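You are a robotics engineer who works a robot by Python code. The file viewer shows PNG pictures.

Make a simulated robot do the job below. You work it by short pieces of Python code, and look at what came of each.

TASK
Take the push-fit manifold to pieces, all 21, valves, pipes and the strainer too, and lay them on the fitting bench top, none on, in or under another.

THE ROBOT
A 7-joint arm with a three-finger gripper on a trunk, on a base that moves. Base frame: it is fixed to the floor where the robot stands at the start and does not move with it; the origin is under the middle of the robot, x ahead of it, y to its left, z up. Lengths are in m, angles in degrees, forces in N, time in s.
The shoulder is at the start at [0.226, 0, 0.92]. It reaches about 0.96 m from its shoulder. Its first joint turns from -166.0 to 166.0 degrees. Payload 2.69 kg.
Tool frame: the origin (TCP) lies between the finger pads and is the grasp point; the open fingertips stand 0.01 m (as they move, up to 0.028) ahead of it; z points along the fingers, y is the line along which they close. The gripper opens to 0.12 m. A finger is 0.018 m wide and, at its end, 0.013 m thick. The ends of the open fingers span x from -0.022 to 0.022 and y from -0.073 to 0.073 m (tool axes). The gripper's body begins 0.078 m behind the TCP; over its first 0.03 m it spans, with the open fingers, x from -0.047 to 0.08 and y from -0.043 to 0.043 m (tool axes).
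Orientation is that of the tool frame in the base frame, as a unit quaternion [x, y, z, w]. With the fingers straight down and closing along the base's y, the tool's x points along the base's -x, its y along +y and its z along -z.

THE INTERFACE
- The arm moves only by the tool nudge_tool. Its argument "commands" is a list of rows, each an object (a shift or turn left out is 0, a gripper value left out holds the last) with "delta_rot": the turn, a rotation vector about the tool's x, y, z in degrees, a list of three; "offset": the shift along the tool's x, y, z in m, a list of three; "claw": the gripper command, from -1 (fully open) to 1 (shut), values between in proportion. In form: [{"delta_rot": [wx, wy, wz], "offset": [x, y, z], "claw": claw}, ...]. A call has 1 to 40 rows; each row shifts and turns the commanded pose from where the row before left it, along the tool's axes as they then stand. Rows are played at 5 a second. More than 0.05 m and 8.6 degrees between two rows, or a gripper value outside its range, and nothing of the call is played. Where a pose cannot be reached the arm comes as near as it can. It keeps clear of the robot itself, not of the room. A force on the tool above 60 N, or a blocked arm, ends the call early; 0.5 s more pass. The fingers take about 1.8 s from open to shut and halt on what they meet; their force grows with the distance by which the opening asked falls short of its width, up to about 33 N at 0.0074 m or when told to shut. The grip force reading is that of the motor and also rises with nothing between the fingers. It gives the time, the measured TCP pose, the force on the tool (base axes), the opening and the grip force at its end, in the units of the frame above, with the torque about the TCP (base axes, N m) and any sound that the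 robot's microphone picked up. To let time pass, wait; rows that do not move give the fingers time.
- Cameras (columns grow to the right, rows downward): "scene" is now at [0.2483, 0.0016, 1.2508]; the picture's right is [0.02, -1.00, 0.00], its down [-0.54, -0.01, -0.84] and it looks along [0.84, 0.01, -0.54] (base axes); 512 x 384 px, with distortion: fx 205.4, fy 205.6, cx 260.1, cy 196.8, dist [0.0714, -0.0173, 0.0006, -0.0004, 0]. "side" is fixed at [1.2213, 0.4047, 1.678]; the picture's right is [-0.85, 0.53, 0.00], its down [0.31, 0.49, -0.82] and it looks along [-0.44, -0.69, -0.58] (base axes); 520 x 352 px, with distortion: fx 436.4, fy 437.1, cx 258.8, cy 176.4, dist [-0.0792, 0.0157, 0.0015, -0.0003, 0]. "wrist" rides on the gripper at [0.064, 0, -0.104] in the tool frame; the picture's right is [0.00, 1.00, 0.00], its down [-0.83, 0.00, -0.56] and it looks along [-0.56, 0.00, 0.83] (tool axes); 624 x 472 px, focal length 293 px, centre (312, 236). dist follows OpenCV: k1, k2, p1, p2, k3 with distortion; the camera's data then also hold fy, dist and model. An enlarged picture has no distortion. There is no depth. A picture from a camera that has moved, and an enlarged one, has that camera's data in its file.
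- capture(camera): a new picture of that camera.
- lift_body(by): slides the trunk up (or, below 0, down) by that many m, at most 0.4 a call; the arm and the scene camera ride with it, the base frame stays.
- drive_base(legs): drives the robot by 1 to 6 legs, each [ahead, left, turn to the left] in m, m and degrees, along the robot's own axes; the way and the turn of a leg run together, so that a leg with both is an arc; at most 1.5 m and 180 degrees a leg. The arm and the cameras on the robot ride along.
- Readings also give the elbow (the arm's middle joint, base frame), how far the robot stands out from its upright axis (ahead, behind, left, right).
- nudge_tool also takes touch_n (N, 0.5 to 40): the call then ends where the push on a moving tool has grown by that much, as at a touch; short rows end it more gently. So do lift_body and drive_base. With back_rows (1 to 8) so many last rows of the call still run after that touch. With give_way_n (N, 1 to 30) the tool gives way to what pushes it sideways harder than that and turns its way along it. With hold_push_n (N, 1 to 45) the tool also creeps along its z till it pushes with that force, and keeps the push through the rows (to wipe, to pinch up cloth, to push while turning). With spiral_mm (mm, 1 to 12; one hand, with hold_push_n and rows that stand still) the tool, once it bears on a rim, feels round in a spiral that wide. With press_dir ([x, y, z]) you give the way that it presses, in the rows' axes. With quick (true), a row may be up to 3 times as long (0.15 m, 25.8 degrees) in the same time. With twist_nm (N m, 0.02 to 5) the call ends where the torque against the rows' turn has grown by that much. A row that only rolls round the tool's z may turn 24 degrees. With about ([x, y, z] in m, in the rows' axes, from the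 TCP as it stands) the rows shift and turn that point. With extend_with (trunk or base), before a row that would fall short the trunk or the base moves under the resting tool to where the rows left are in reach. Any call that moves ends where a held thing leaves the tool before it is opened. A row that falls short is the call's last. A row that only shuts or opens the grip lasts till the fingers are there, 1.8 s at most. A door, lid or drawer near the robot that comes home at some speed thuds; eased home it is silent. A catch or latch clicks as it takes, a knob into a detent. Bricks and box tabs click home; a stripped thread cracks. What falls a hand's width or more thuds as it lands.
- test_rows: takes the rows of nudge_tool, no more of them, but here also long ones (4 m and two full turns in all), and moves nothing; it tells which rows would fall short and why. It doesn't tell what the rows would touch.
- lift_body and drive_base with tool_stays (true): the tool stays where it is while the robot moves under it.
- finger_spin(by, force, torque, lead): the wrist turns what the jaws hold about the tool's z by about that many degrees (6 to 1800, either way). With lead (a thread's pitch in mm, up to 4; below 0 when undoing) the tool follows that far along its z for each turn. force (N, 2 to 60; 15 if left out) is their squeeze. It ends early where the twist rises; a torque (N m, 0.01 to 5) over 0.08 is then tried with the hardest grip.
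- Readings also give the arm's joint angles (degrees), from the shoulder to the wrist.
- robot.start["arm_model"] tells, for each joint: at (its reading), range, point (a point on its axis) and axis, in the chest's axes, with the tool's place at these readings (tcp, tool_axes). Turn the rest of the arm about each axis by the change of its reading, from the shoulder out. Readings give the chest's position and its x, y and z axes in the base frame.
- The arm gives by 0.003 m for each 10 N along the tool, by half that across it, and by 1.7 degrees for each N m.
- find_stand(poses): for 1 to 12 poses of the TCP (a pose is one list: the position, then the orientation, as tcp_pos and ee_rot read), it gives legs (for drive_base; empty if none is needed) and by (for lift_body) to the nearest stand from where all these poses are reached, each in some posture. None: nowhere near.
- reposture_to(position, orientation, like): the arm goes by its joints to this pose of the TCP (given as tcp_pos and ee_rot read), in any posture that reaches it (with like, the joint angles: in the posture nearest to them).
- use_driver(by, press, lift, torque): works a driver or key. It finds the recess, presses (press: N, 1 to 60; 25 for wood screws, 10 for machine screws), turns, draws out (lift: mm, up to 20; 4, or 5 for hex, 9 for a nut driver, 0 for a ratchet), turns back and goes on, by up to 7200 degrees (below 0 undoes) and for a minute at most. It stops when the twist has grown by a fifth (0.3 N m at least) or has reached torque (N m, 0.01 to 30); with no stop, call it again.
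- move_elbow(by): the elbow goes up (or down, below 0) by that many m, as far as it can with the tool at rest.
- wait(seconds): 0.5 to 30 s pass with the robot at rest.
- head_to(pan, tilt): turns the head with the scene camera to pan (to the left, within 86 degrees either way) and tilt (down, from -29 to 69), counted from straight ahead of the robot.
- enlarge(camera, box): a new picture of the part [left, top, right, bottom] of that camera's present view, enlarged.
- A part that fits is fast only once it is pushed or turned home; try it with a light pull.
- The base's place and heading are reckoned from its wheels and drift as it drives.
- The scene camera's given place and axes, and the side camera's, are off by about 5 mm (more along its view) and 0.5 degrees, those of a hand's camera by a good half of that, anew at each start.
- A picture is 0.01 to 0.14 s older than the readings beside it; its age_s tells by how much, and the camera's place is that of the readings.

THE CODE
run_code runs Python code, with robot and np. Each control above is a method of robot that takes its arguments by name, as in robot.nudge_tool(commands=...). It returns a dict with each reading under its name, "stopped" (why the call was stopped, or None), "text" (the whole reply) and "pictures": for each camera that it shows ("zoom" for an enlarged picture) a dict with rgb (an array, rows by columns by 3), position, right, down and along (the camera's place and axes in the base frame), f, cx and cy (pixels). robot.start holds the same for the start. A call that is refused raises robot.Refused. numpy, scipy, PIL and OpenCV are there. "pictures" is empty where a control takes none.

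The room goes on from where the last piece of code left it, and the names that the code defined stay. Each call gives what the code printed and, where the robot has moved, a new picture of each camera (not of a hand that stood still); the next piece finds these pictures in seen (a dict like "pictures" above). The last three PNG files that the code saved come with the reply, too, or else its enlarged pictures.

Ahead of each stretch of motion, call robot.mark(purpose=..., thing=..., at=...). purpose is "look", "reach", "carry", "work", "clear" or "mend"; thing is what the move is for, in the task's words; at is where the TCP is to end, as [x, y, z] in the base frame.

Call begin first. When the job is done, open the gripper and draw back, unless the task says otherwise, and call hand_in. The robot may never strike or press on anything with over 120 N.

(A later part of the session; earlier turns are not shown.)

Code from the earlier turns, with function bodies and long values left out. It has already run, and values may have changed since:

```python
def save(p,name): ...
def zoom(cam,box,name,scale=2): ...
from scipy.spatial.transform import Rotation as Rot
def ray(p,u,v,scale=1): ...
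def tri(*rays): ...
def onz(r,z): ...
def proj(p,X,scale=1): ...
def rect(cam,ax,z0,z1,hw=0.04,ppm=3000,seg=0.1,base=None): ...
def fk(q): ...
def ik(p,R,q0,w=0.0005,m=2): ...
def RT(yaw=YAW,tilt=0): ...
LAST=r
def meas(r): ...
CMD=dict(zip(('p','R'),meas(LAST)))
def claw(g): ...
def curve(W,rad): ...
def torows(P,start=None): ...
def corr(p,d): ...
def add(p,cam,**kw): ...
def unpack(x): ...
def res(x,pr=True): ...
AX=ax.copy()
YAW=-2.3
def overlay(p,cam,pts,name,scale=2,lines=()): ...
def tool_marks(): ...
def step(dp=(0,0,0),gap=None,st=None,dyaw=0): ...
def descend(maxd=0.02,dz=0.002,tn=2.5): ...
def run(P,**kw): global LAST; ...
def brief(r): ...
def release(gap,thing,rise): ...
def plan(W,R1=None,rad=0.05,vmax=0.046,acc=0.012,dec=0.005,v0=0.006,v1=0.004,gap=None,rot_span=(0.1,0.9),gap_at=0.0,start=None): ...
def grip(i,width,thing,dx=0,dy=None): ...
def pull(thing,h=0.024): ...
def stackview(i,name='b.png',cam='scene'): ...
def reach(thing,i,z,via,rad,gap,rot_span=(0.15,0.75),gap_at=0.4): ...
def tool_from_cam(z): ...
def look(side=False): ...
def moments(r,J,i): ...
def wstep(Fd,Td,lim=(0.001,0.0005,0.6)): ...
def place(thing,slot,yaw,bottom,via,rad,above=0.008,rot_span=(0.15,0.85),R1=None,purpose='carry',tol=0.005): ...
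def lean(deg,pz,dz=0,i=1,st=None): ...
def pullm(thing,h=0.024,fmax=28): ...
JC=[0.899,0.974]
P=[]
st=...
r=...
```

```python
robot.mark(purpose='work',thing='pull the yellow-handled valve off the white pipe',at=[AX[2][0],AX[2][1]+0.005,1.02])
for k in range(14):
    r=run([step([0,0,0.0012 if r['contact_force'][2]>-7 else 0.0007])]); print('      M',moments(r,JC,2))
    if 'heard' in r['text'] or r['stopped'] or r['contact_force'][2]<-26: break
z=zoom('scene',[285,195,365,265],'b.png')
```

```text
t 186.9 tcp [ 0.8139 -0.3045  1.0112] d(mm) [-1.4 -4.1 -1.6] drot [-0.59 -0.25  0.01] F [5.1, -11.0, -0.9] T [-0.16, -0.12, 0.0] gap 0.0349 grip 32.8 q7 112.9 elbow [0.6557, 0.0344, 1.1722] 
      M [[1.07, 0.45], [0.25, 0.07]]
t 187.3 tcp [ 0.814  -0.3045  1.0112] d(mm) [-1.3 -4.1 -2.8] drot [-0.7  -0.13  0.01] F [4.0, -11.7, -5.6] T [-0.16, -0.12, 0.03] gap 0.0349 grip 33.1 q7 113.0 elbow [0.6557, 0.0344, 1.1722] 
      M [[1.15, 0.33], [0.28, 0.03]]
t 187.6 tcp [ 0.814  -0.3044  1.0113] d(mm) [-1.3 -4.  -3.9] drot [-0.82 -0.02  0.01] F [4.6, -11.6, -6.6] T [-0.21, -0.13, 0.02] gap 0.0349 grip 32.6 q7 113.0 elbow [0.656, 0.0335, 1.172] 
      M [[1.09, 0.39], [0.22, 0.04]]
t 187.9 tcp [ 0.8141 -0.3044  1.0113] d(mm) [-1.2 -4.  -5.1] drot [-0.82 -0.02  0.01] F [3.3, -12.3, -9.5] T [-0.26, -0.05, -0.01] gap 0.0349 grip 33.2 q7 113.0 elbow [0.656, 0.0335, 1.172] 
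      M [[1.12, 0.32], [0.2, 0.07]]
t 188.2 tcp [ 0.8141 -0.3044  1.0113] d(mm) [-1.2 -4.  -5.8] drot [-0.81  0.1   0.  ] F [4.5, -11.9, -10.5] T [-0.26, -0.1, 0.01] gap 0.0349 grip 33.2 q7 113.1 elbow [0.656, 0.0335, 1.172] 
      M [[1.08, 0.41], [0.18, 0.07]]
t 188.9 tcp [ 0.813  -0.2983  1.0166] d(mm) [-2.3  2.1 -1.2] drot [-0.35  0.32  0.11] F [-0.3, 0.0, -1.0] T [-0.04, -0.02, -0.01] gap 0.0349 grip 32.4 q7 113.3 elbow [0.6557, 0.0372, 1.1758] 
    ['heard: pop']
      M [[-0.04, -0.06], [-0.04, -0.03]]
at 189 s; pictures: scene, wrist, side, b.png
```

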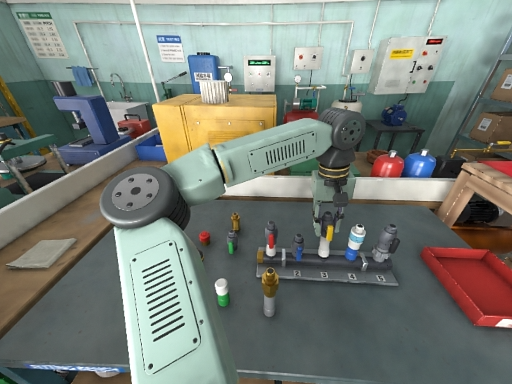

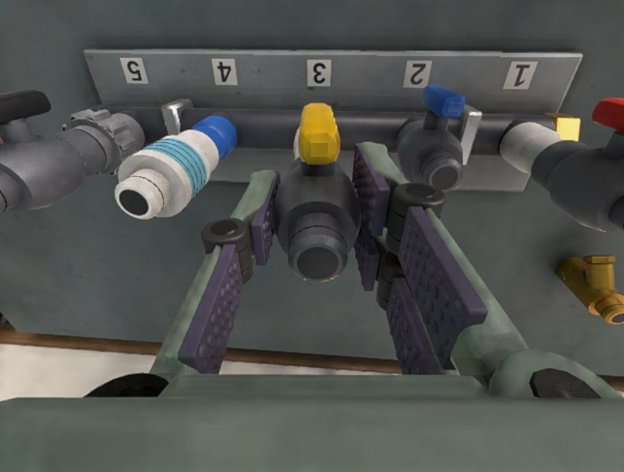

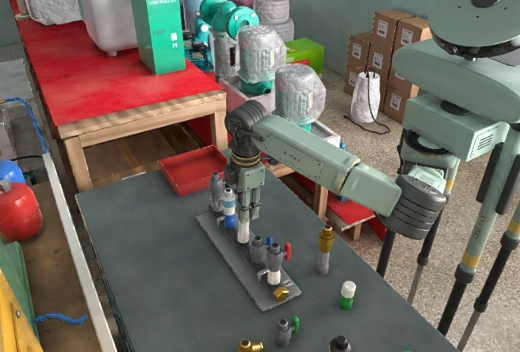

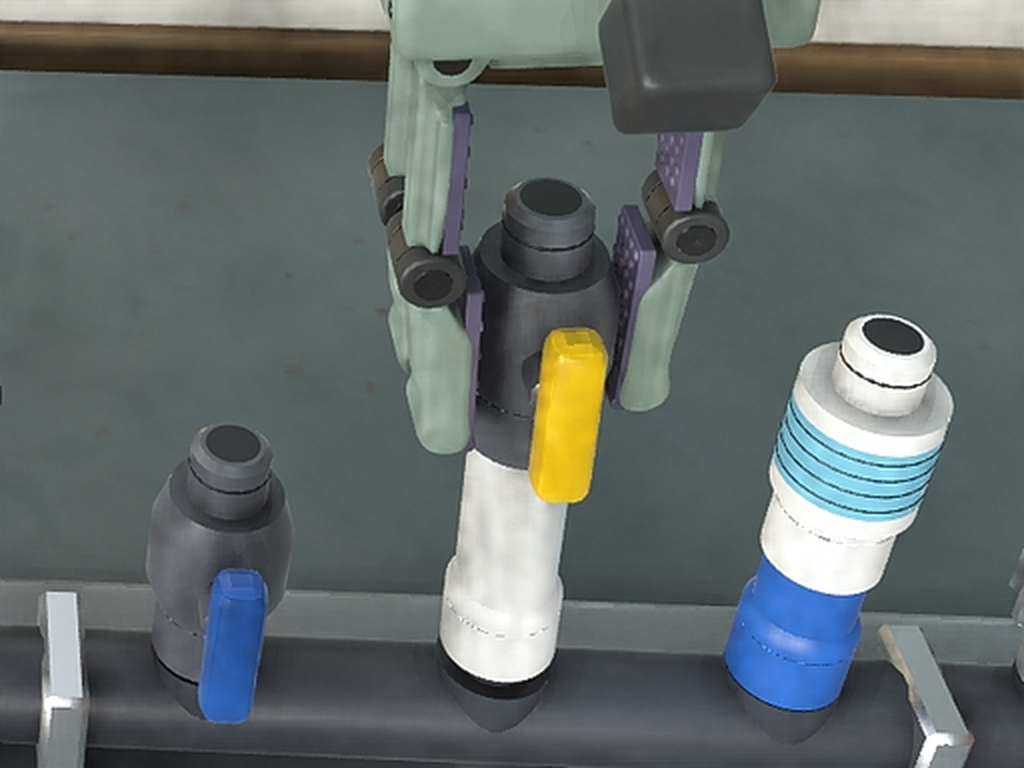

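```python
robot.mark(purpose='work',thing='cock the white pipe on the header spigot so that it binds',at=[AX[2][0],AX[2][1]+0.02,1.015])
JC=[0.902,0.980]
for k in range(9):
    r=run([lean(1.0,0.902,0.0,i=2)]); print('      M',moments(r,JC,2))
    if r['contact_force'][1]<-6 or 'heard' in r['text']: break
print(np.degrees(Rot.from_matrix(CMD['R']@RT(YAW).T).as_rotvec()))
z=zoom('scene',[285,195,365,265],'b.png')
```

```text
t 189.5 tcp [ 0.8134 -0.2984  1.0181] d(mm) [-1.9 -0.   0.4] drot [-0.27  0.23  0.23] F [-1.0, -0.4, -0.8] T [-0.12, 0.01, 0.02] gap 0.0349 grip 32.6 q7 113.6 elbow [0.6533, 0.0417, 1.1716] 
      M [[-0.07, -0.11], [-0.1, -0.03]]
t 190.1 tcp [ 0.8145 -0.2964  1.0159] d(mm) [-0.8 -0.  -1.6] drot [-0.07  0.35 -0.01] F [0.0, -0.8, -0.7] T [-0.07, 0.09, 0.02] gap 0.0349 grip 32.5 q7 114.0 elbow [0.6547, 0.0427, 1.1697] 
      M [[0.02, 0.09], [-0.04, 0.09]]
t 190.6 tcp [ 0.8136 -0.2925  1.0164] d(mm) [-1.7  1.9 -0.9] drot [-0.23 -0.08  0.12] F [-0.3, 0.7, -1.5] T [-0.07, 0.13, 0.0] gap 0.0349 grip 32.5 q7 114.1 elbow [0.651, 0.0487, 1.1659] 
      M [[-0.15, 0.1], [-0.1, 0.12]]
t 191.1 tcp [ 0.8148 -0.2919  1.0155] d(mm) [-0.5  0.4 -1.5] drot [-0.26  0.17  0.1 ] F [-0.5, -0.8, -0.5] T [-0.05, 0.08, 0.01] gap 0.0349 grip 33.0 q7 114.3 elbow [0.648, 0.0525, 1.1614] 
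      M [[0.04, 0.02], [-0.02, 0.06]]
t 191.6 tcp [ 0.8135 -0.2894  1.0156] d(mm) [-1.8  0.9 -1.2] drot [-0.06  0.3  -0.02] F [-0.1, -0.5, 0.5] T [-0.03, 0.12, -0.02] gap 0.0349 grip 32.7 q7 114.7 elbow [0.6508, 0.0576, 1.1601] 
      M [[0.03, 0.11], [-0.01, 0.12]]
t 192.1 tcp [ 0.8144 -0.2866  1.0145] d(mm) [-0.9  1.7 -2. ] drot [-0.21  0.2  -0.02] F [-0.8, -1.4, 0.6] T [-0.03, 0.02, 0.0] gap 0.0349 grip 33.5 q7 115.1 elbow [0.6492, 0.0609, 1.1552] 
      M [[0.13, -0.07], [0.02, -0.01]]
t 192.8 tcp [ 0.8137 -0.2856  1.0149] d(mm) [-1.6  0.7 -1.2] drot [-0.14 -0.11  0.12] F [0.2, -0.3, -0.6] T [0.01, -0.08, 0.02] gap 0.0349 grip 33.0 q7 115.2 elbow [0.6434, 0.0678, 1.151] 
      M [[0.04, -0.06], [0.02, -0.07]]
t 193.3 tcp [ 0.8134 -0.2833  1.015 ] d(mm) [-1.9  1.1 -0.7] drot [-0.63  0.14 -0.02] F [-0.8, -1.3, 0.2] T [-0.11, 0.01, -0.01] gap 0.0349 grip 33.0 q7 115.7 elbow [0.6415, 0.0735, 1.1492] 
      M [[0.04, -0.08], [-0.06, -0.02]]
t 193.8 tcp [ 0.8146 -0.2808  1.0136] d(mm) [-0.7  1.6 -1.7] drot [-0.21  0.14 -0.14] F [-1.7, -1.7, -0.6] T [-0.15, 0.1, -0.05] gap 0.0349 grip 32.7 q7 116.1 elbow [0.6421, 0.0781, 1.1437] 
      M [[0.04, -0.09], [-0.09, 0.04]]
[-13.   0.   0.]
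at 194 s; pictures: scene, wrist, side, b.png
```

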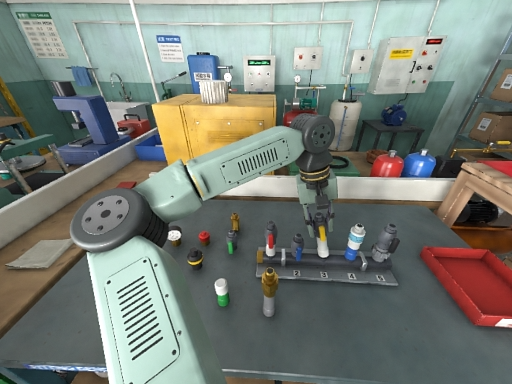

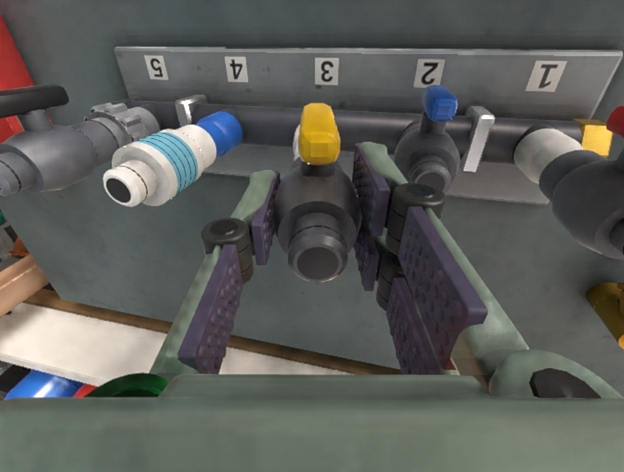

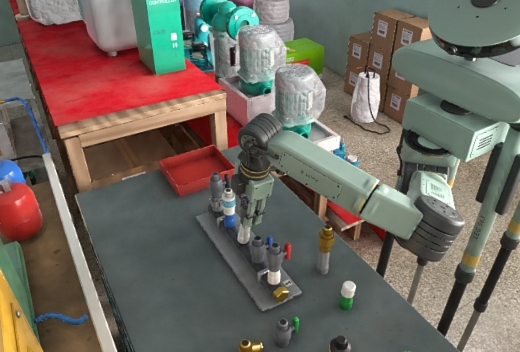

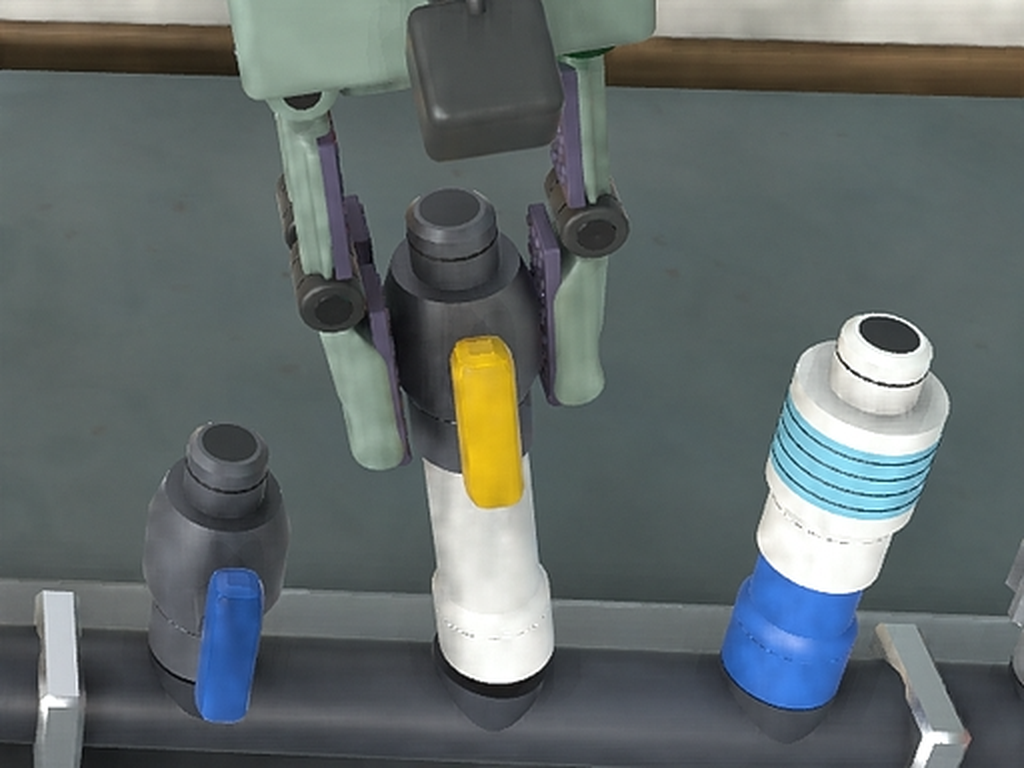

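```python
robot.mark(purpose='mend',thing='straighten the white pipe and push it home on the header',at=[*AX[2],1.010])
P=[]; st=dict(CMD)
for k in range(4):
    st=lean(-3.25,0.902,0.0,i=2,st=st); P.append(st)
tgt=np.array([0.8160,-0.3076,1.0100]); p0=st['p'].copy(); print(p0)
for k in range(4): P.append(dict(p=p0+(tgt-p0)*(k+1)/4,R=RT(YAW),claw=st['claw']))
r=run(P,touch_n=14); print('      M',moments(r,[0.899,0.968],2))
z=zoom('scene',[285,195,365,265],'b.png')
z=zoom('side',[325,270,370,320],'c.png')
```

```text
[ 0.8153 -0.3085  1.018 ]
t 195.9 tcp [ 0.815  -0.3087  1.0131] d(mm) [-1.  -1.1  3.1] drot [-0.22  0.35  0.01] F [-2.2, 0.8, 4.2] T [0.05, 0.09, -0.02] gap 0.0349 grip 33.3 q7 112.6 elbow [0.6645, 0.0117, 1.1851] 
    ['heard: snap']
      M [[-0.04, -0.16], [0.01, -0.01]]
at 196 s; pictures: scene, wrist, side, b.png, c.png
```

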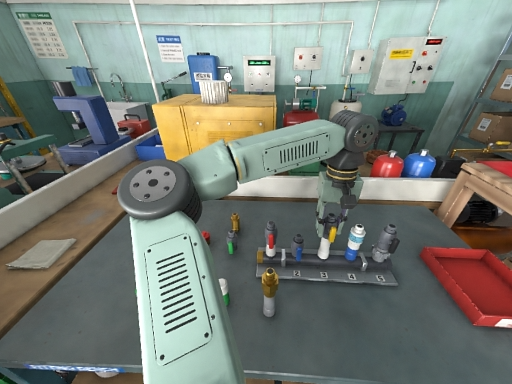

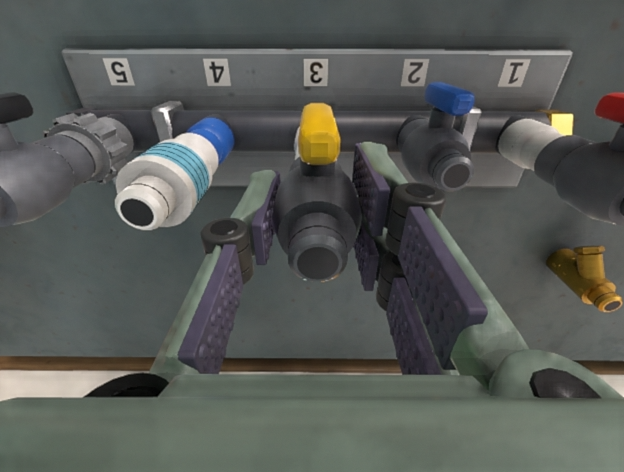

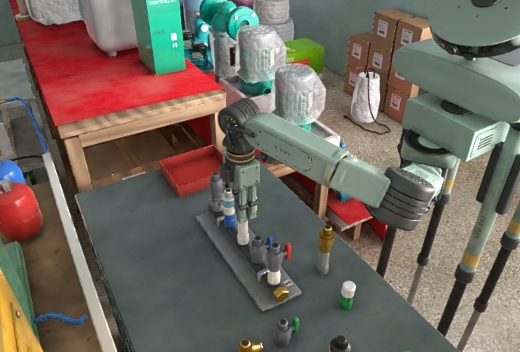

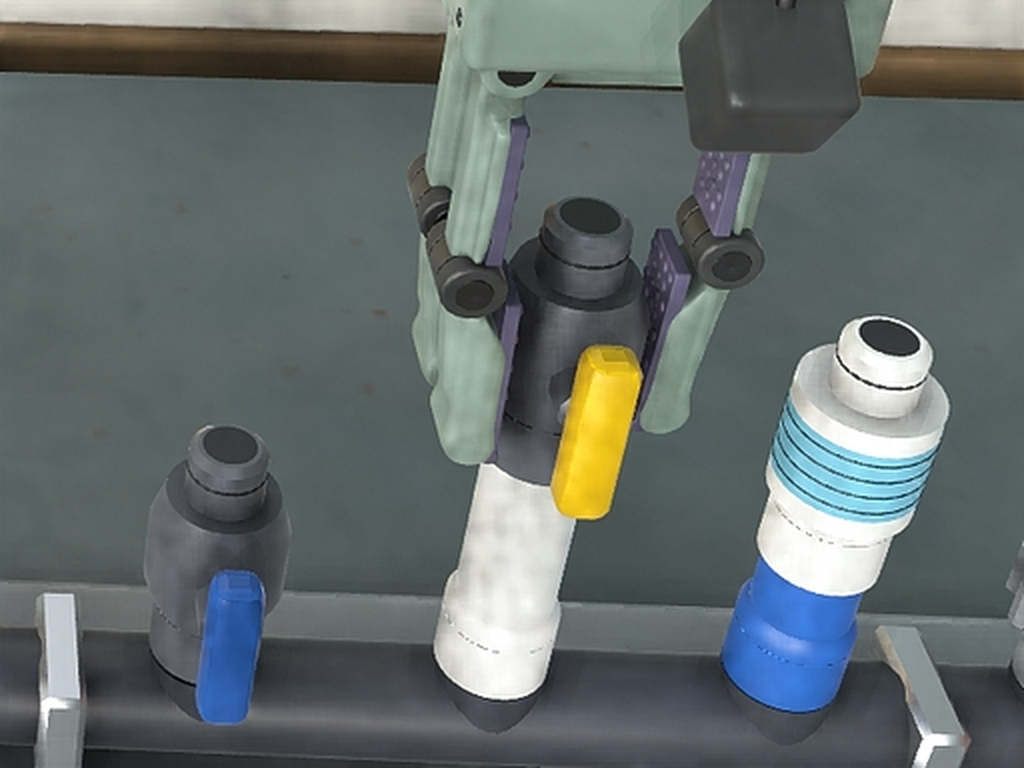

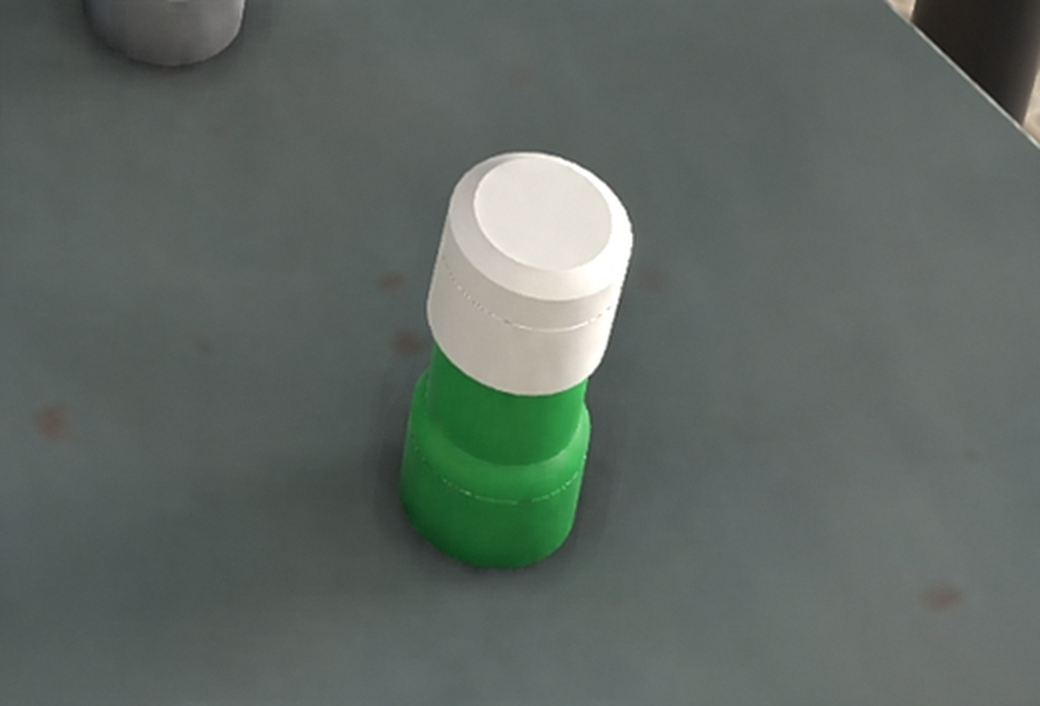

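```python
robot.mark(purpose='work',thing='tip the yellow-handled valve off the white pipe',at=[AX[2][0],AX[2][1]+0.01,1.015])
def tip(deg,piv,dp=(0,0,0),st=None):
    st=st or CMD; Q=Rot.from_euler('x',-deg,degrees=True).as_matrix(); c=np.array(piv,float)
    return dict(p=c+Q@(st['p']-c)+np.array(dp,float),R=Q@st['R'],claw=st['claw'])
piv=np.array([0.816,-0.3076+0.0125,0.968])
for k in range(10):
    F=LAST['contact_force']
    dp=[np.clip(F[0]*0.00012,-.0005,.0005),np.clip(F[1]*0.00015,-.0006,.0006),np.clip((F[2]+4)*0.00022,-0.001,0.0015)]
    r=run([tip(1.5,piv,dp)]); piv+=dp; print('      M',moments(r,[0.899,0.968],2))
    if 'heard' in r['text'] or r['stopped'] or np.abs(r['contact_force']).max()>14 or abs(r['torque'][0])>1.0: break
print(np.degrees(Rot.from_matrix(CMD['R']@RT(YAW).T).as_rotvec()))
z=zoom('scene',[285,195,365,265],'b.png')
```

```text
t 196.5 tcp [ 0.8145 -0.3061  1.0125] d(mm) [-1.2  0.3  0.7] drot [-0.22 -0.08 -0.11] F [0.6, -2.0, -0.3] T [0.0, -0.01, 0.02] gap 0.0349 grip 32.5 q7 112.5 elbow [0.6616, 0.0222, 1.1811] 
      M [[0.23, 0.06], [0.09, 0.02]]
t 197.0 tcp [ 0.8142 -0.3067  1.0107] d(mm) [-1.6 -1.1 -2.2] drot [-0.09  0.18  0.  ] F [0.1, -2.9, -0.5] T [0.02, 0.04, 0.02] gap 0.0349 grip 32.3 q7 112.8 elbow [0.6579, 0.0256, 1.1796] 
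      M [[0.34, 0.05], [0.14, 0.04]]
t 197.5 tcp [ 0.813  -0.3053  1.0127] d(mm) [-2.8 -0.4 -1.2] drot [-0.08  0.09  0.  ] F [0.1, -2.9, -2.3] T [0.04, 0.01, -0.01] gap 0.0349 grip 33.2 q7 113.0 elbow [0.6582, 0.0352, 1.174] 
      M [[0.37, 0.02], [0.17, 0.01]]
t 197.8 tcp [ 0.8138 -0.3048  1.012 ] d(mm) [-2.  -0.6 -2.5] drot [ 0.38 -0.    0.01] F [1.9, -2.4, -5.3] T [0.18, -0.09, -0.02] gap 0.0349 grip 33.2 q7 113.1 elbow [0.6569, 0.0343, 1.1711] 
      M [[0.45, 0.12], [0.29, -0.01]]
t 198.3 tcp [ 0.8144 -0.3036  1.0104] d(mm) [-1.7 -0.2 -4. ] drot [ 0.39 -0.09  0.01] F [-0.4, -0.2, -6.3] T [0.27, 0.03, 0.03] gap 0.0349 grip 32.7 q7 113.3 elbow [0.6537, 0.0417, 1.1676] 
      M [[0.29, -0.01], [0.28, 0.01]]
t 198.7 tcp [ 0.8147 -0.3022  1.0116] d(mm) [-1.3  0.1 -2.5] drot [ 0.63  0.16 -0.13] F [-3.1, -0.7, -5.5] T [0.36, 0.14, 0.01] gap 0.0349 grip 32.6 q7 113.7 elbow [0.6544, 0.0464, 1.1637] 
      M [[0.44, -0.21], [0.39, 0.0]]
t 199.1 tcp [ 0.8134 -0.3021  1.0115] d(mm) [-2.2 -0.8 -2.4] drot [ 1.1   0.4  -0.27] F [-1.5, -1.6, -5.6] T [0.43, 0.02, -0.01] gap 0.0349 grip 33.2 q7 114.0 elbow [0.656, 0.0521, 1.1609] 
      M [[0.61, -0.15], [0.5, -0.05]]
t 199.4 tcp [ 0.8136 -0.3023  1.0123] d(mm) [-1.9 -1.9 -1.4] drot [ 1.09  0.1  -0.01] F [-1.5, 0.4, -4.1] T [0.72, 0.03, -0.02] gap 0.0349 grip 32.9 q7 114.1 elbow [0.6519, 0.0558, 1.1571] 
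      M [[0.67, -0.14], [0.7, -0.04]]
t 200.0 tcp [ 0.814  -0.3003  1.0127] d(mm) [-1.3 -1.1 -1. ] drot [ 0.99  0.25 -0.03] F [0.2, 0.2, -2.1] T [0.63, 0.02, -0.01] gap 0.0349 grip 33.2 q7 114.4 elbow [0.6519, 0.061, 1.152] 
      M [[0.61, 0.04], [0.62, 0.03]]
t 200.5 tcp [ 0.8147 -0.2989  1.0127] d(mm) [-0.6 -0.9 -1.5] drot [ 1.09  0.15 -0.14] F [-0.1, -3.4, -2.2] T [0.65, -0.02, 0.03] gap 0.0349 grip 33.2 q7 114.7 elbow [0.6477, 0.0635, 1.1454] 
      M [[1.04, -0.03], [0.8, -0.02]]
[-15.  -0.   0.]
at 200 s; pictures: scene, wrist, side, b.png
```

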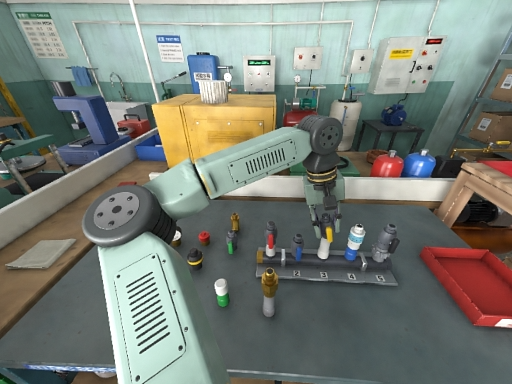

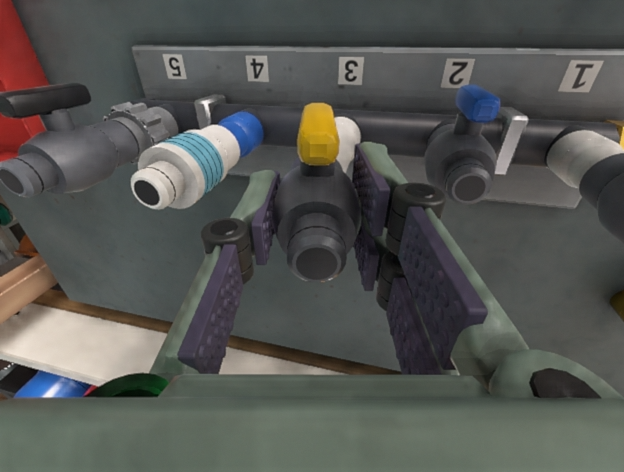

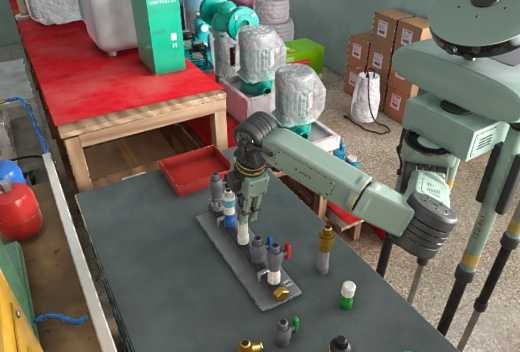

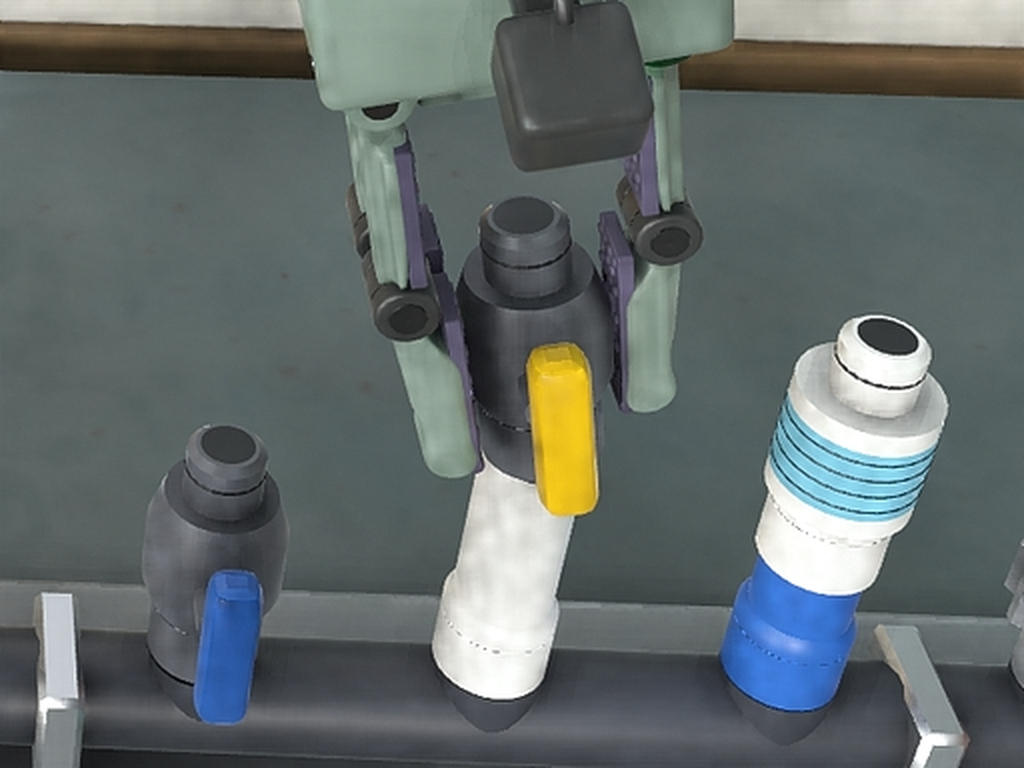

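```python
z=zoom('scene',[310,228,345,258],'b.png')
z=zoom('side',[228,200,272,245],'c.png')
```

```text
at 200 s; pictures: b.png, c.png
```

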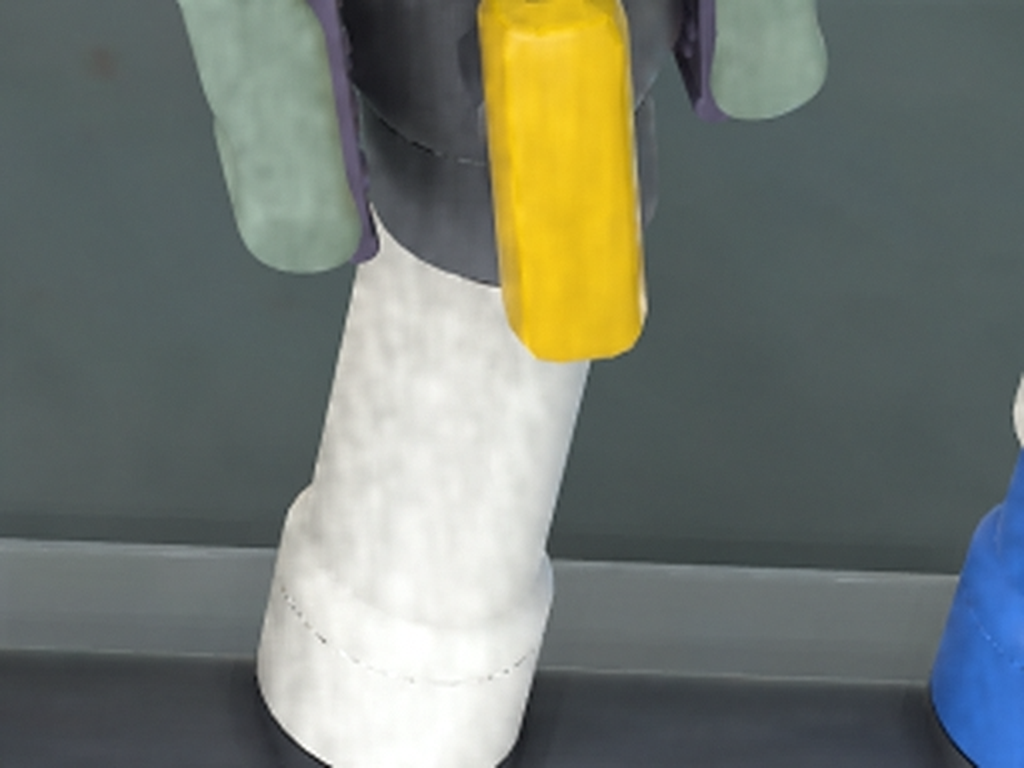

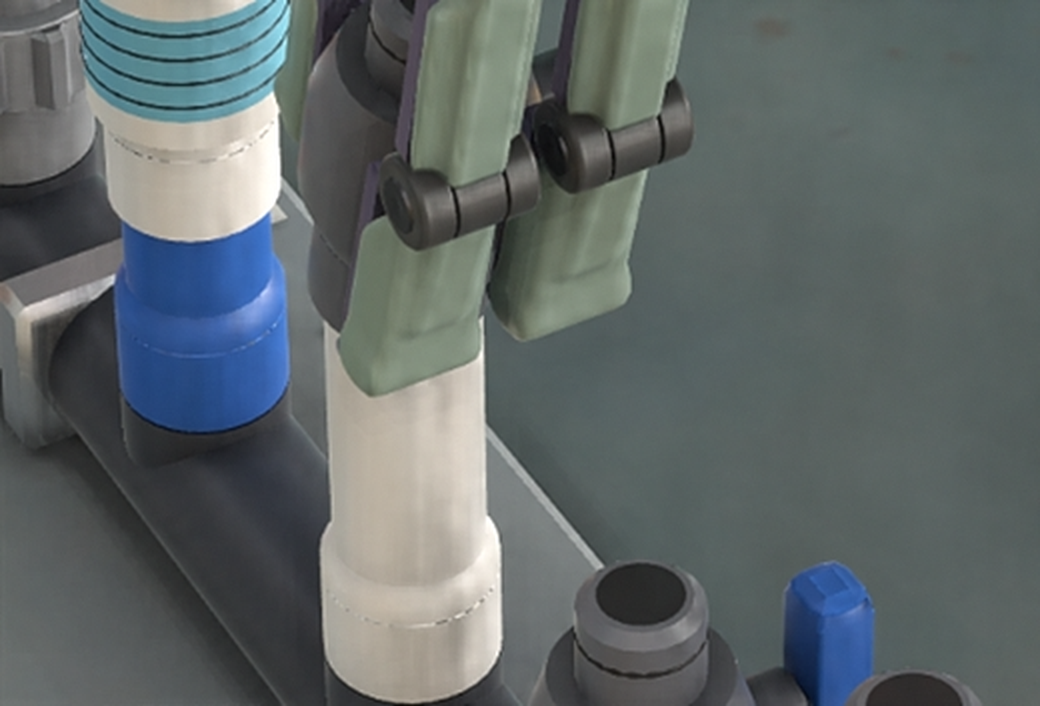

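```python
robot.mark(purpose='work',thing='draw the yellow-handled valve off along its tilted axis',at=[AX[2][0],AX[2][1]+0.016,1.017])
piv=np.array([0.8155,-0.3078,0.972])
for k,(Fy,Fz,dg) in enumerate([(-5,-5,1.5),(-7,-7,1.5),(-9,-8,1),(-11,-8.5,0),(-12,-9,0),(-13,-9,0),(-14,-9.5,0),(-15,-9.5,0),(-16,-9.5,0)]):
    F=LAST['contact_force']
    dp=[np.clip(F[0]*0.00012,-.0005,.0005),np.clip((F[1]-Fy)*0.0003,-.0006,.0009),np.clip((F[2]-Fz)*0.00022,-0.0006,0.0007)]
    r=run([tip(dg,piv,dp)]); piv+=dp; print('      M',moments(r,[0.899,0.972],2),'axial2',round(float(np.array(r['contact_force'])@meas(r)[1][:,2]),1))
    if 'heard' in r['text'] or r['stopped'] or np.abs(r['contact_force']).max()>20 or abs(r['torque'][0])>1.2: break
print(np.degrees(Rot.from_matrix(CMD['R']@RT(YAW).T).as_rotvec()))
z=zoom('scene',[285,195,365,265],'b.png')
```

```text
t 200.9 tcp [ 0.8144 -0.2977  1.014 ] d(mm) [-0.9 -1.3 -0.5] drot [0.99 0.1  0.09] F [1.7, -4.5, -3.9] T [0.72, -0.1, 0.04] gap 0.0349 grip 32.5 q7 114.8 elbow [0.6448, 0.0701, 1.1416] 
      M [[1.24, 0.1], [0.91, -0.03]] axial2 5.0
t 201.3 tcp [ 0.8143 -0.298   1.0116] d(mm) [-1.2 -3.4 -3.3] drot [ 1.2  -0.33  0.15] F [3.1, -7.9, -4.5] T [0.72, -0.06, 0.07] gap 0.0349 grip 32.5 q7 115.0 elbow [0.6447, 0.0761, 1.1374] 
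      M [[1.61, 0.29], [1.03, 0.06]] axial2 6.6
t 201.7 tcp [ 0.8125 -0.2967  1.0122] d(mm) [-3.4 -3.2 -3.2] drot [ 0.92 -0.08  0.11] F [1.2, -7.1, -3.8] T [0.83, -0.01, 0.11] gap 0.0349 grip 32.3 q7 115.4 elbow [0.6442, 0.0795, 1.1345] 
      M [[1.63, 0.13], [1.12, 0.04]] axial2 5.8
t 202.1 tcp [ 0.8125 -0.2965  1.0125] d(mm) [-3.5 -3.9 -3.6] drot [ 0.58 -0.21  0.01] F [0.6, -6.6, -6.7] T [0.61, 0.02, 0.06] gap 0.0349 grip 32.5 q7 115.5 elbow [0.6417, 0.0795, 1.1332] 
      M [[1.36, 0.09], [0.88, 0.04]] axial2 8.4
t 202.4 tcp [ 0.8125 -0.2962  1.0127] d(mm) [-3.6 -4.5 -3.9] drot [ 0.36 -0.07  0.11] F [1.9, -7.9, -6.5] T [0.43, -0.04, 0.07] gap 0.0349 grip 32.6 q7 115.6 elbow [0.6407, 0.0809, 1.1315] 
      M [[1.33, 0.18], [0.75, 0.04]] axial2 8.7
t 202.8 tcp [ 0.8138 -0.2962  1.0125] d(mm) [-2.5 -5.4 -4.7] drot [-0.12 -0.19  0.01] F [1.1, -10.3, -9.1] T [0.31, -0.04, 0.06] gap 0.0349 grip 33.4 q7 115.7 elbow [0.6383, 0.0798, 1.1316] 
      M [[1.48, 0.08], [0.73, 0.0]] axial2 12.0
t 203.3 tcp [ 0.814  -0.2958  1.0129] d(mm) [-2.4 -5.9 -4.3] drot [-0.47  0.02 -0.15] F [-1.7, -12.8, -7.6] T [0.08, 0.05, 0.03] gap 0.0349 grip 33.0 q7 116.1 elbow [0.6397, 0.0831, 1.1265] 
      M [[1.54, -0.14], [0.6, -0.02]] axial2 11.4
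t 203.7 tcp [ 0.8147 -0.2956  1.0141] d(mm) [-1.5 -6.3 -3.6] drot [-0.58  0.   -0.26] F [1.8, -13.4, -7.0] T [-0.02, -0.08, 0.04] gap 0.0349 grip 33.2 q7 116.1 elbow [0.6408, 0.0837, 1.1273] 
      M [[1.52, 0.13], [0.54, -0.0]] axial2 11.1
t 204.1 tcp [ 0.8148 -0.2954  1.0144] d(mm) [-1.7 -6.9 -3.8] drot [-0.7   0.01 -0.26] F [-0.5, -15.7, -7.7] T [-0.15, 0.04, -0.03] gap 0.0349 grip 32.8 q7 116.2 elbow [0.6408, 0.0837, 1.1273] 
      M [[1.66, -0.02], [0.52, 0.02]] axial2 12.5
[-19.  -0.   0.]
at 204 s; pictures: scene, wrist, side, b.png
```

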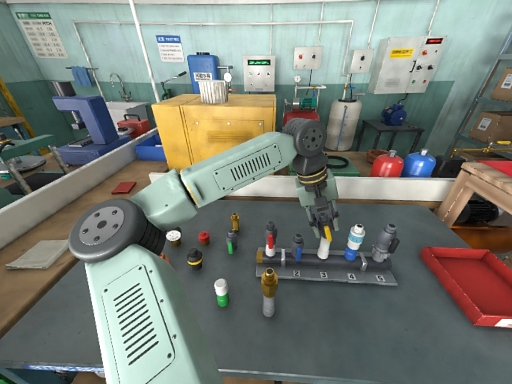

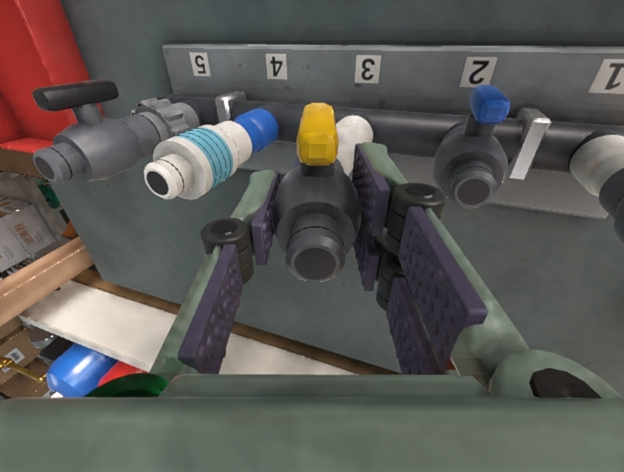

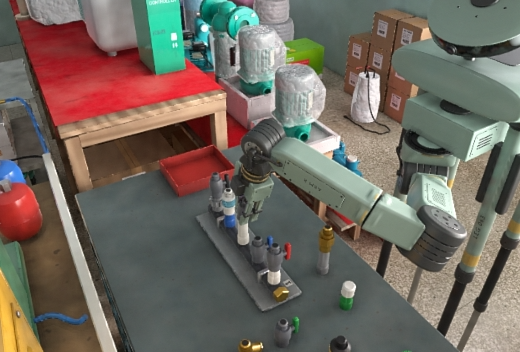

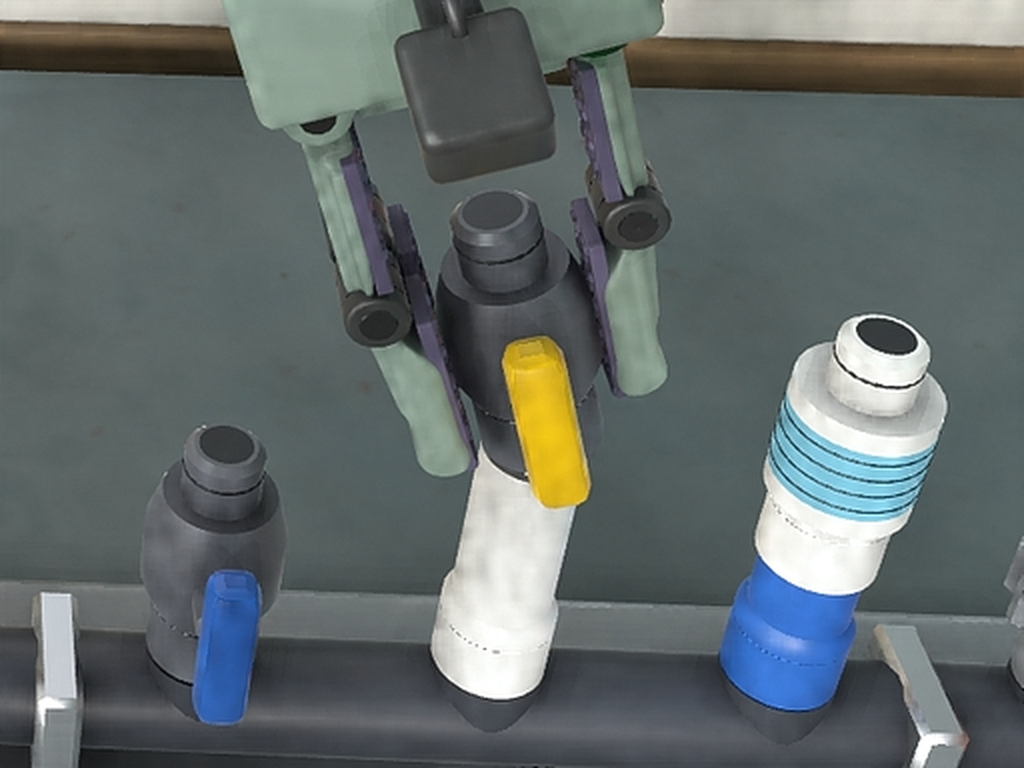

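```python
for k in range(10):
    F=LAST['contact_force']
    dp=[np.clip(F[0]*0.00012,-.0005,.0005),np.clip((F[1]+14)*0.0002,-.0006,.0006),np.clip((F[2]+10)*0.0003,-0.0006,0.0007)]
    r=run([step(dp)]); print('      M',moments(r,[0.899,0.972],2),'axial2',round(float(np.array(r['contact_force'])@meas(r)[1][:,2]),1))
    if 'heard' in r['text'] or r['stopped'] or np.abs(r['contact_force']).max()>20 or abs(r['torque'][0])>1.2: break
z=zoom('scene',[285,195,365,265],'b.png')
```

```text
t 204.5 tcp [ 0.8138 -0.295   1.015 ] d(mm) [-2.6 -6.2 -3.9] drot [-0.92  0.01 -0.26] F [-1.6, -13.1, -6.6] T [-0.16, 0.09, -0.01] gap 0.0349 grip 33.2 q7 116.3 elbow [0.6423, 0.0838, 1.1248] 
      M [[1.36, -0.1], [0.4, 0.02]] axial2 10.7
t 204.8 tcp [ 0.8138 -0.295   1.0153] d(mm) [-2.4 -6.4 -4.3] drot [-0.92 -0.01 -0.37] F [1.1, -12.1, -7.2] T [-0.18, -0.11, 0.01] gap 0.0349 grip 32.8 q7 116.3 elbow [0.639, 0.0849, 1.1284] 
      M [[1.23, 0.02], [0.34, -0.06]] axial2 10.9
t 205.2 tcp [ 0.8146 -0.2952  1.0163] d(mm) [-1.7 -6.9 -4. ] drot [-1.17 -0.1  -0.24] F [1.3, -13.5, -9.4] T [-0.3, -0.01, 0.0] gap 0.0349 grip 32.7 q7 116.2 elbow [0.6432, 0.0861, 1.1247] 
      M [[1.28, 0.14], [0.3, 0.05]] axial2 13.5
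t 205.5 tcp [ 0.8146 -0.2951  1.0168] d(mm) [-1.9 -6.9 -3.7] drot [-1.17 -0.1  -0.24] F [0.7, -12.8, -7.7] T [-0.32, -0.02, 0.02] gap 0.0349 grip 33.1 q7 116.2 elbow [0.6403, 0.0859, 1.1265] 
      M [[1.19, 0.06], [0.25, 0.01]] axial2 11.6
t 206.2 tcp [ 0.8147 -0.2857  1.0219] d(mm) [-1.9  2.2  0.7] drot [-0.81  0.05 -0.03] F [-0.5, 0.3, 0.9] T [-0.07, 0.0, -0.02] gap 0.0349 grip 32.6 q7 116.7 elbow [0.6375, 0.0872, 1.1322] 
    ['heard: pop']
      M [[-0.11, -0.06], [-0.08, -0.02]] axial2 -0.9
at 206 s; pictures: scene, wrist, side, b.png
```

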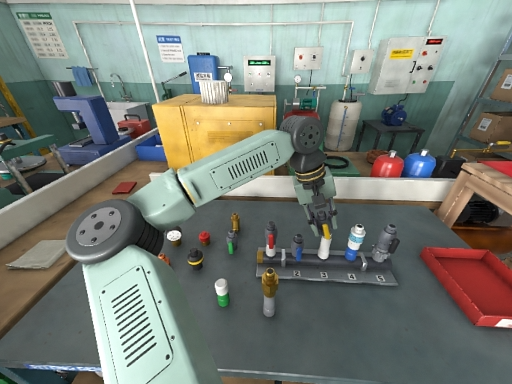

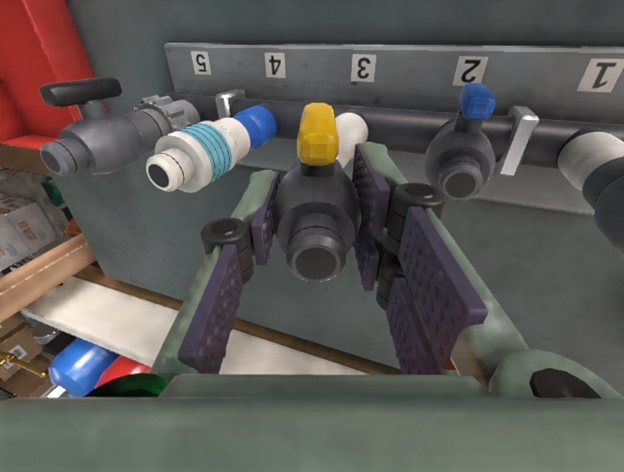

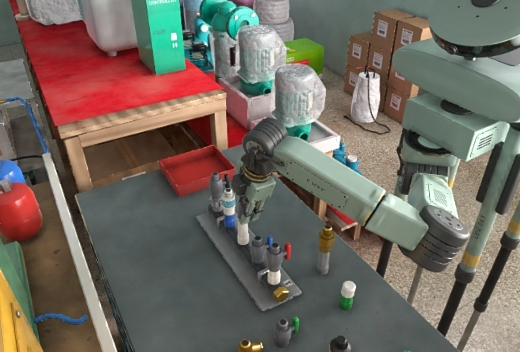

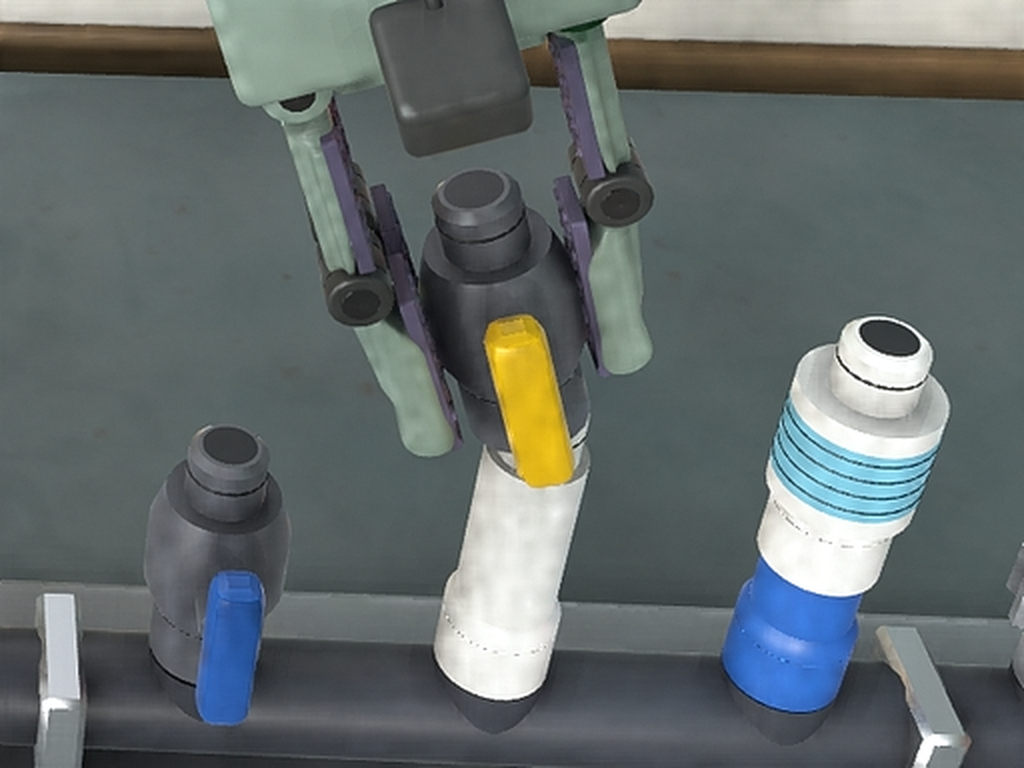

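```python
p=CMD['p']; slot=(0.68,-0.265); up=-CMD['R'][:,2]
place('yellow-handled valve',slot,YAW,0.966,[p+up*0.035,[0.72,-0.268,1.05],[*slot,0.98]],[0.015,0.04,0.04],rot_span=(0.08,0.6))
release(0.054,'yellow-handled valve',0.07)
p=CMD['p']
reach('long white pipe',2,0.958,[[p[0],p[1],1.025],[*AX[2],1.03]],[0.055,0.035],0.046,gap_at=0.45)
look()
```

```text
t 208.8 tcp [ 0.6761 -0.2655  0.901 ] d(mm) [-3.9 -0.5  0.8] drot [-0.23  0.12 -0.11] F [0.7, -0.9, -0.8] T [-0.03, 0.0, 0.0] gap 0.0349 grip 32.4 q7 94.8 elbow [0.6263, 0.0943, 1.1359] 
t 210.3 tcp [ 0.6784 -0.2644  0.8924] d(mm) [-1.6  0.6  0. ] drot [-0.23  0.12 -0.11] F [1.1, -0.3, 0.5] T [-0.01, -0.01, 0.01] gap 0.0349 grip 32.7 q7 95.0 elbow [0.6291, 0.0946, 1.1316] STOP stopped in row 5: the force on the tool changed by as much as was aske
touch height error mm 0.2
t 211.2 tcp [ 0.6784 -0.2644  0.8924] d(mm) [-1.6  0.6  0. ] drot [-0.23  0.12 -0.11] F [0.1, 0.4, -0.1] T [-0.02, 0.01, -0.01] gap 0.0534 grip 0.0 q7 95.0 elbow [0.6291, 0.0946, 1.1316] 
    ['mean force: [0.39, 0.34, 0.0]']
t 214.3 tcp [ 0.8116 -0.3081  0.9593] d(mm) [-2.9 -1.   1.3] drot [-0.11  0.   -0.11] F [-0.7, 0.0, 0.0] T [-0.02, 0.03, 0.01] gap 0.0458 grip 0.1 q7 109.7 elbow [0.6719, 0.0246, 1.1509]
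at 214 s; pictures: scene, wrist, side, a.png, b.png
```

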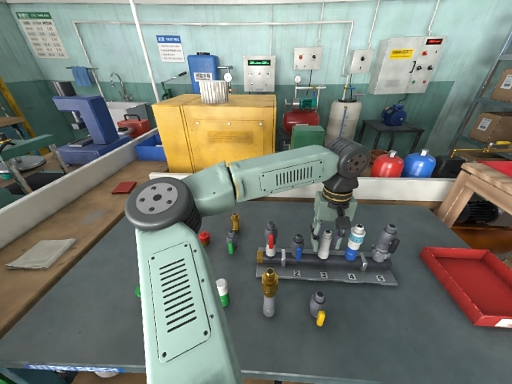

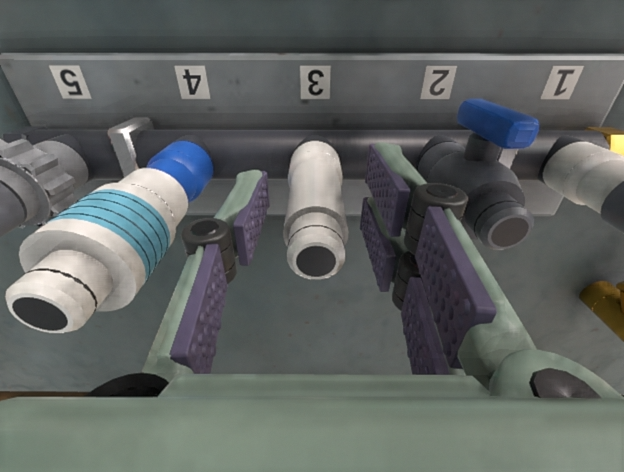

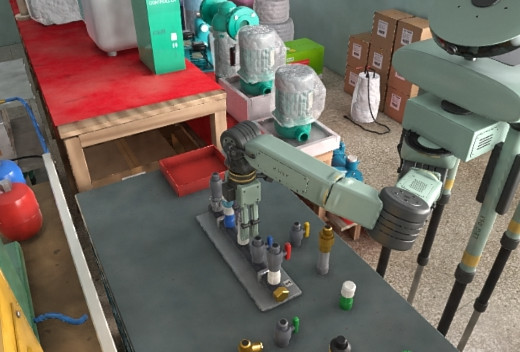

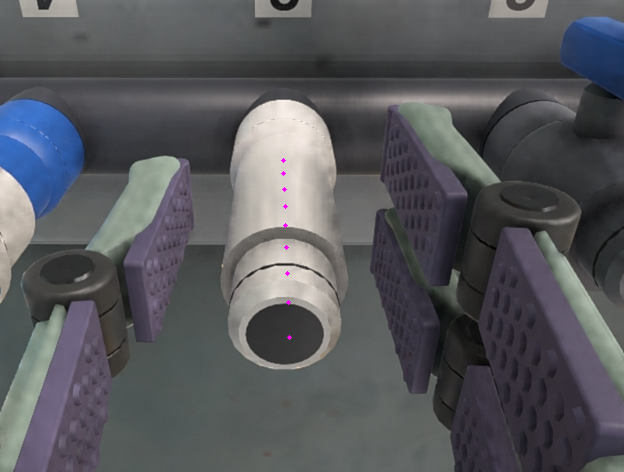

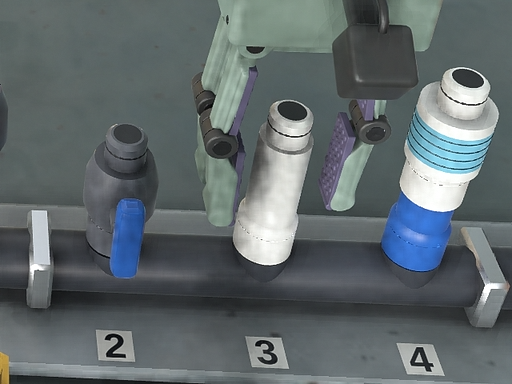

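```python
r=grip(2,0.024,'long white pipe',dy=-0.0004)
if abs(r['contact_force'][1])<8 and 0.020<r['finger_gap']<0.029: r=pull('long white pipe')
stackview(2)
```

```text
t 215.9 tcp [ 0.8123 -0.3076  0.9584] d(mm) [-2.2 -0.1  0.4] drot [-0.11  0.   -0.11] F [0.0, 0.7, 0.6] T [-0.02, 0.03, 0.04] gap 0.0245 grip 32.5 q7 109.6 elbow [0.6719, 0.0246, 1.1509] 
    ['mean force: [0.02, -0.01, -0.11]']
t 217.8 tcp [ 0.8119 -0.3071  0.9829] d(mm) [-2.6  0.4  0.9] drot [-0.11  0.   -0.11] F [-0.5, 0.4, -0.1] T [-0.03, 0.0, -0.01] gap 0.0245 grip 32.9 q7 110.3 elbow [0.6742, 0.0227, 1.1576] 
    ['heard: pop']
at 218 s; pictures: scene, wrist, side, b.png
```

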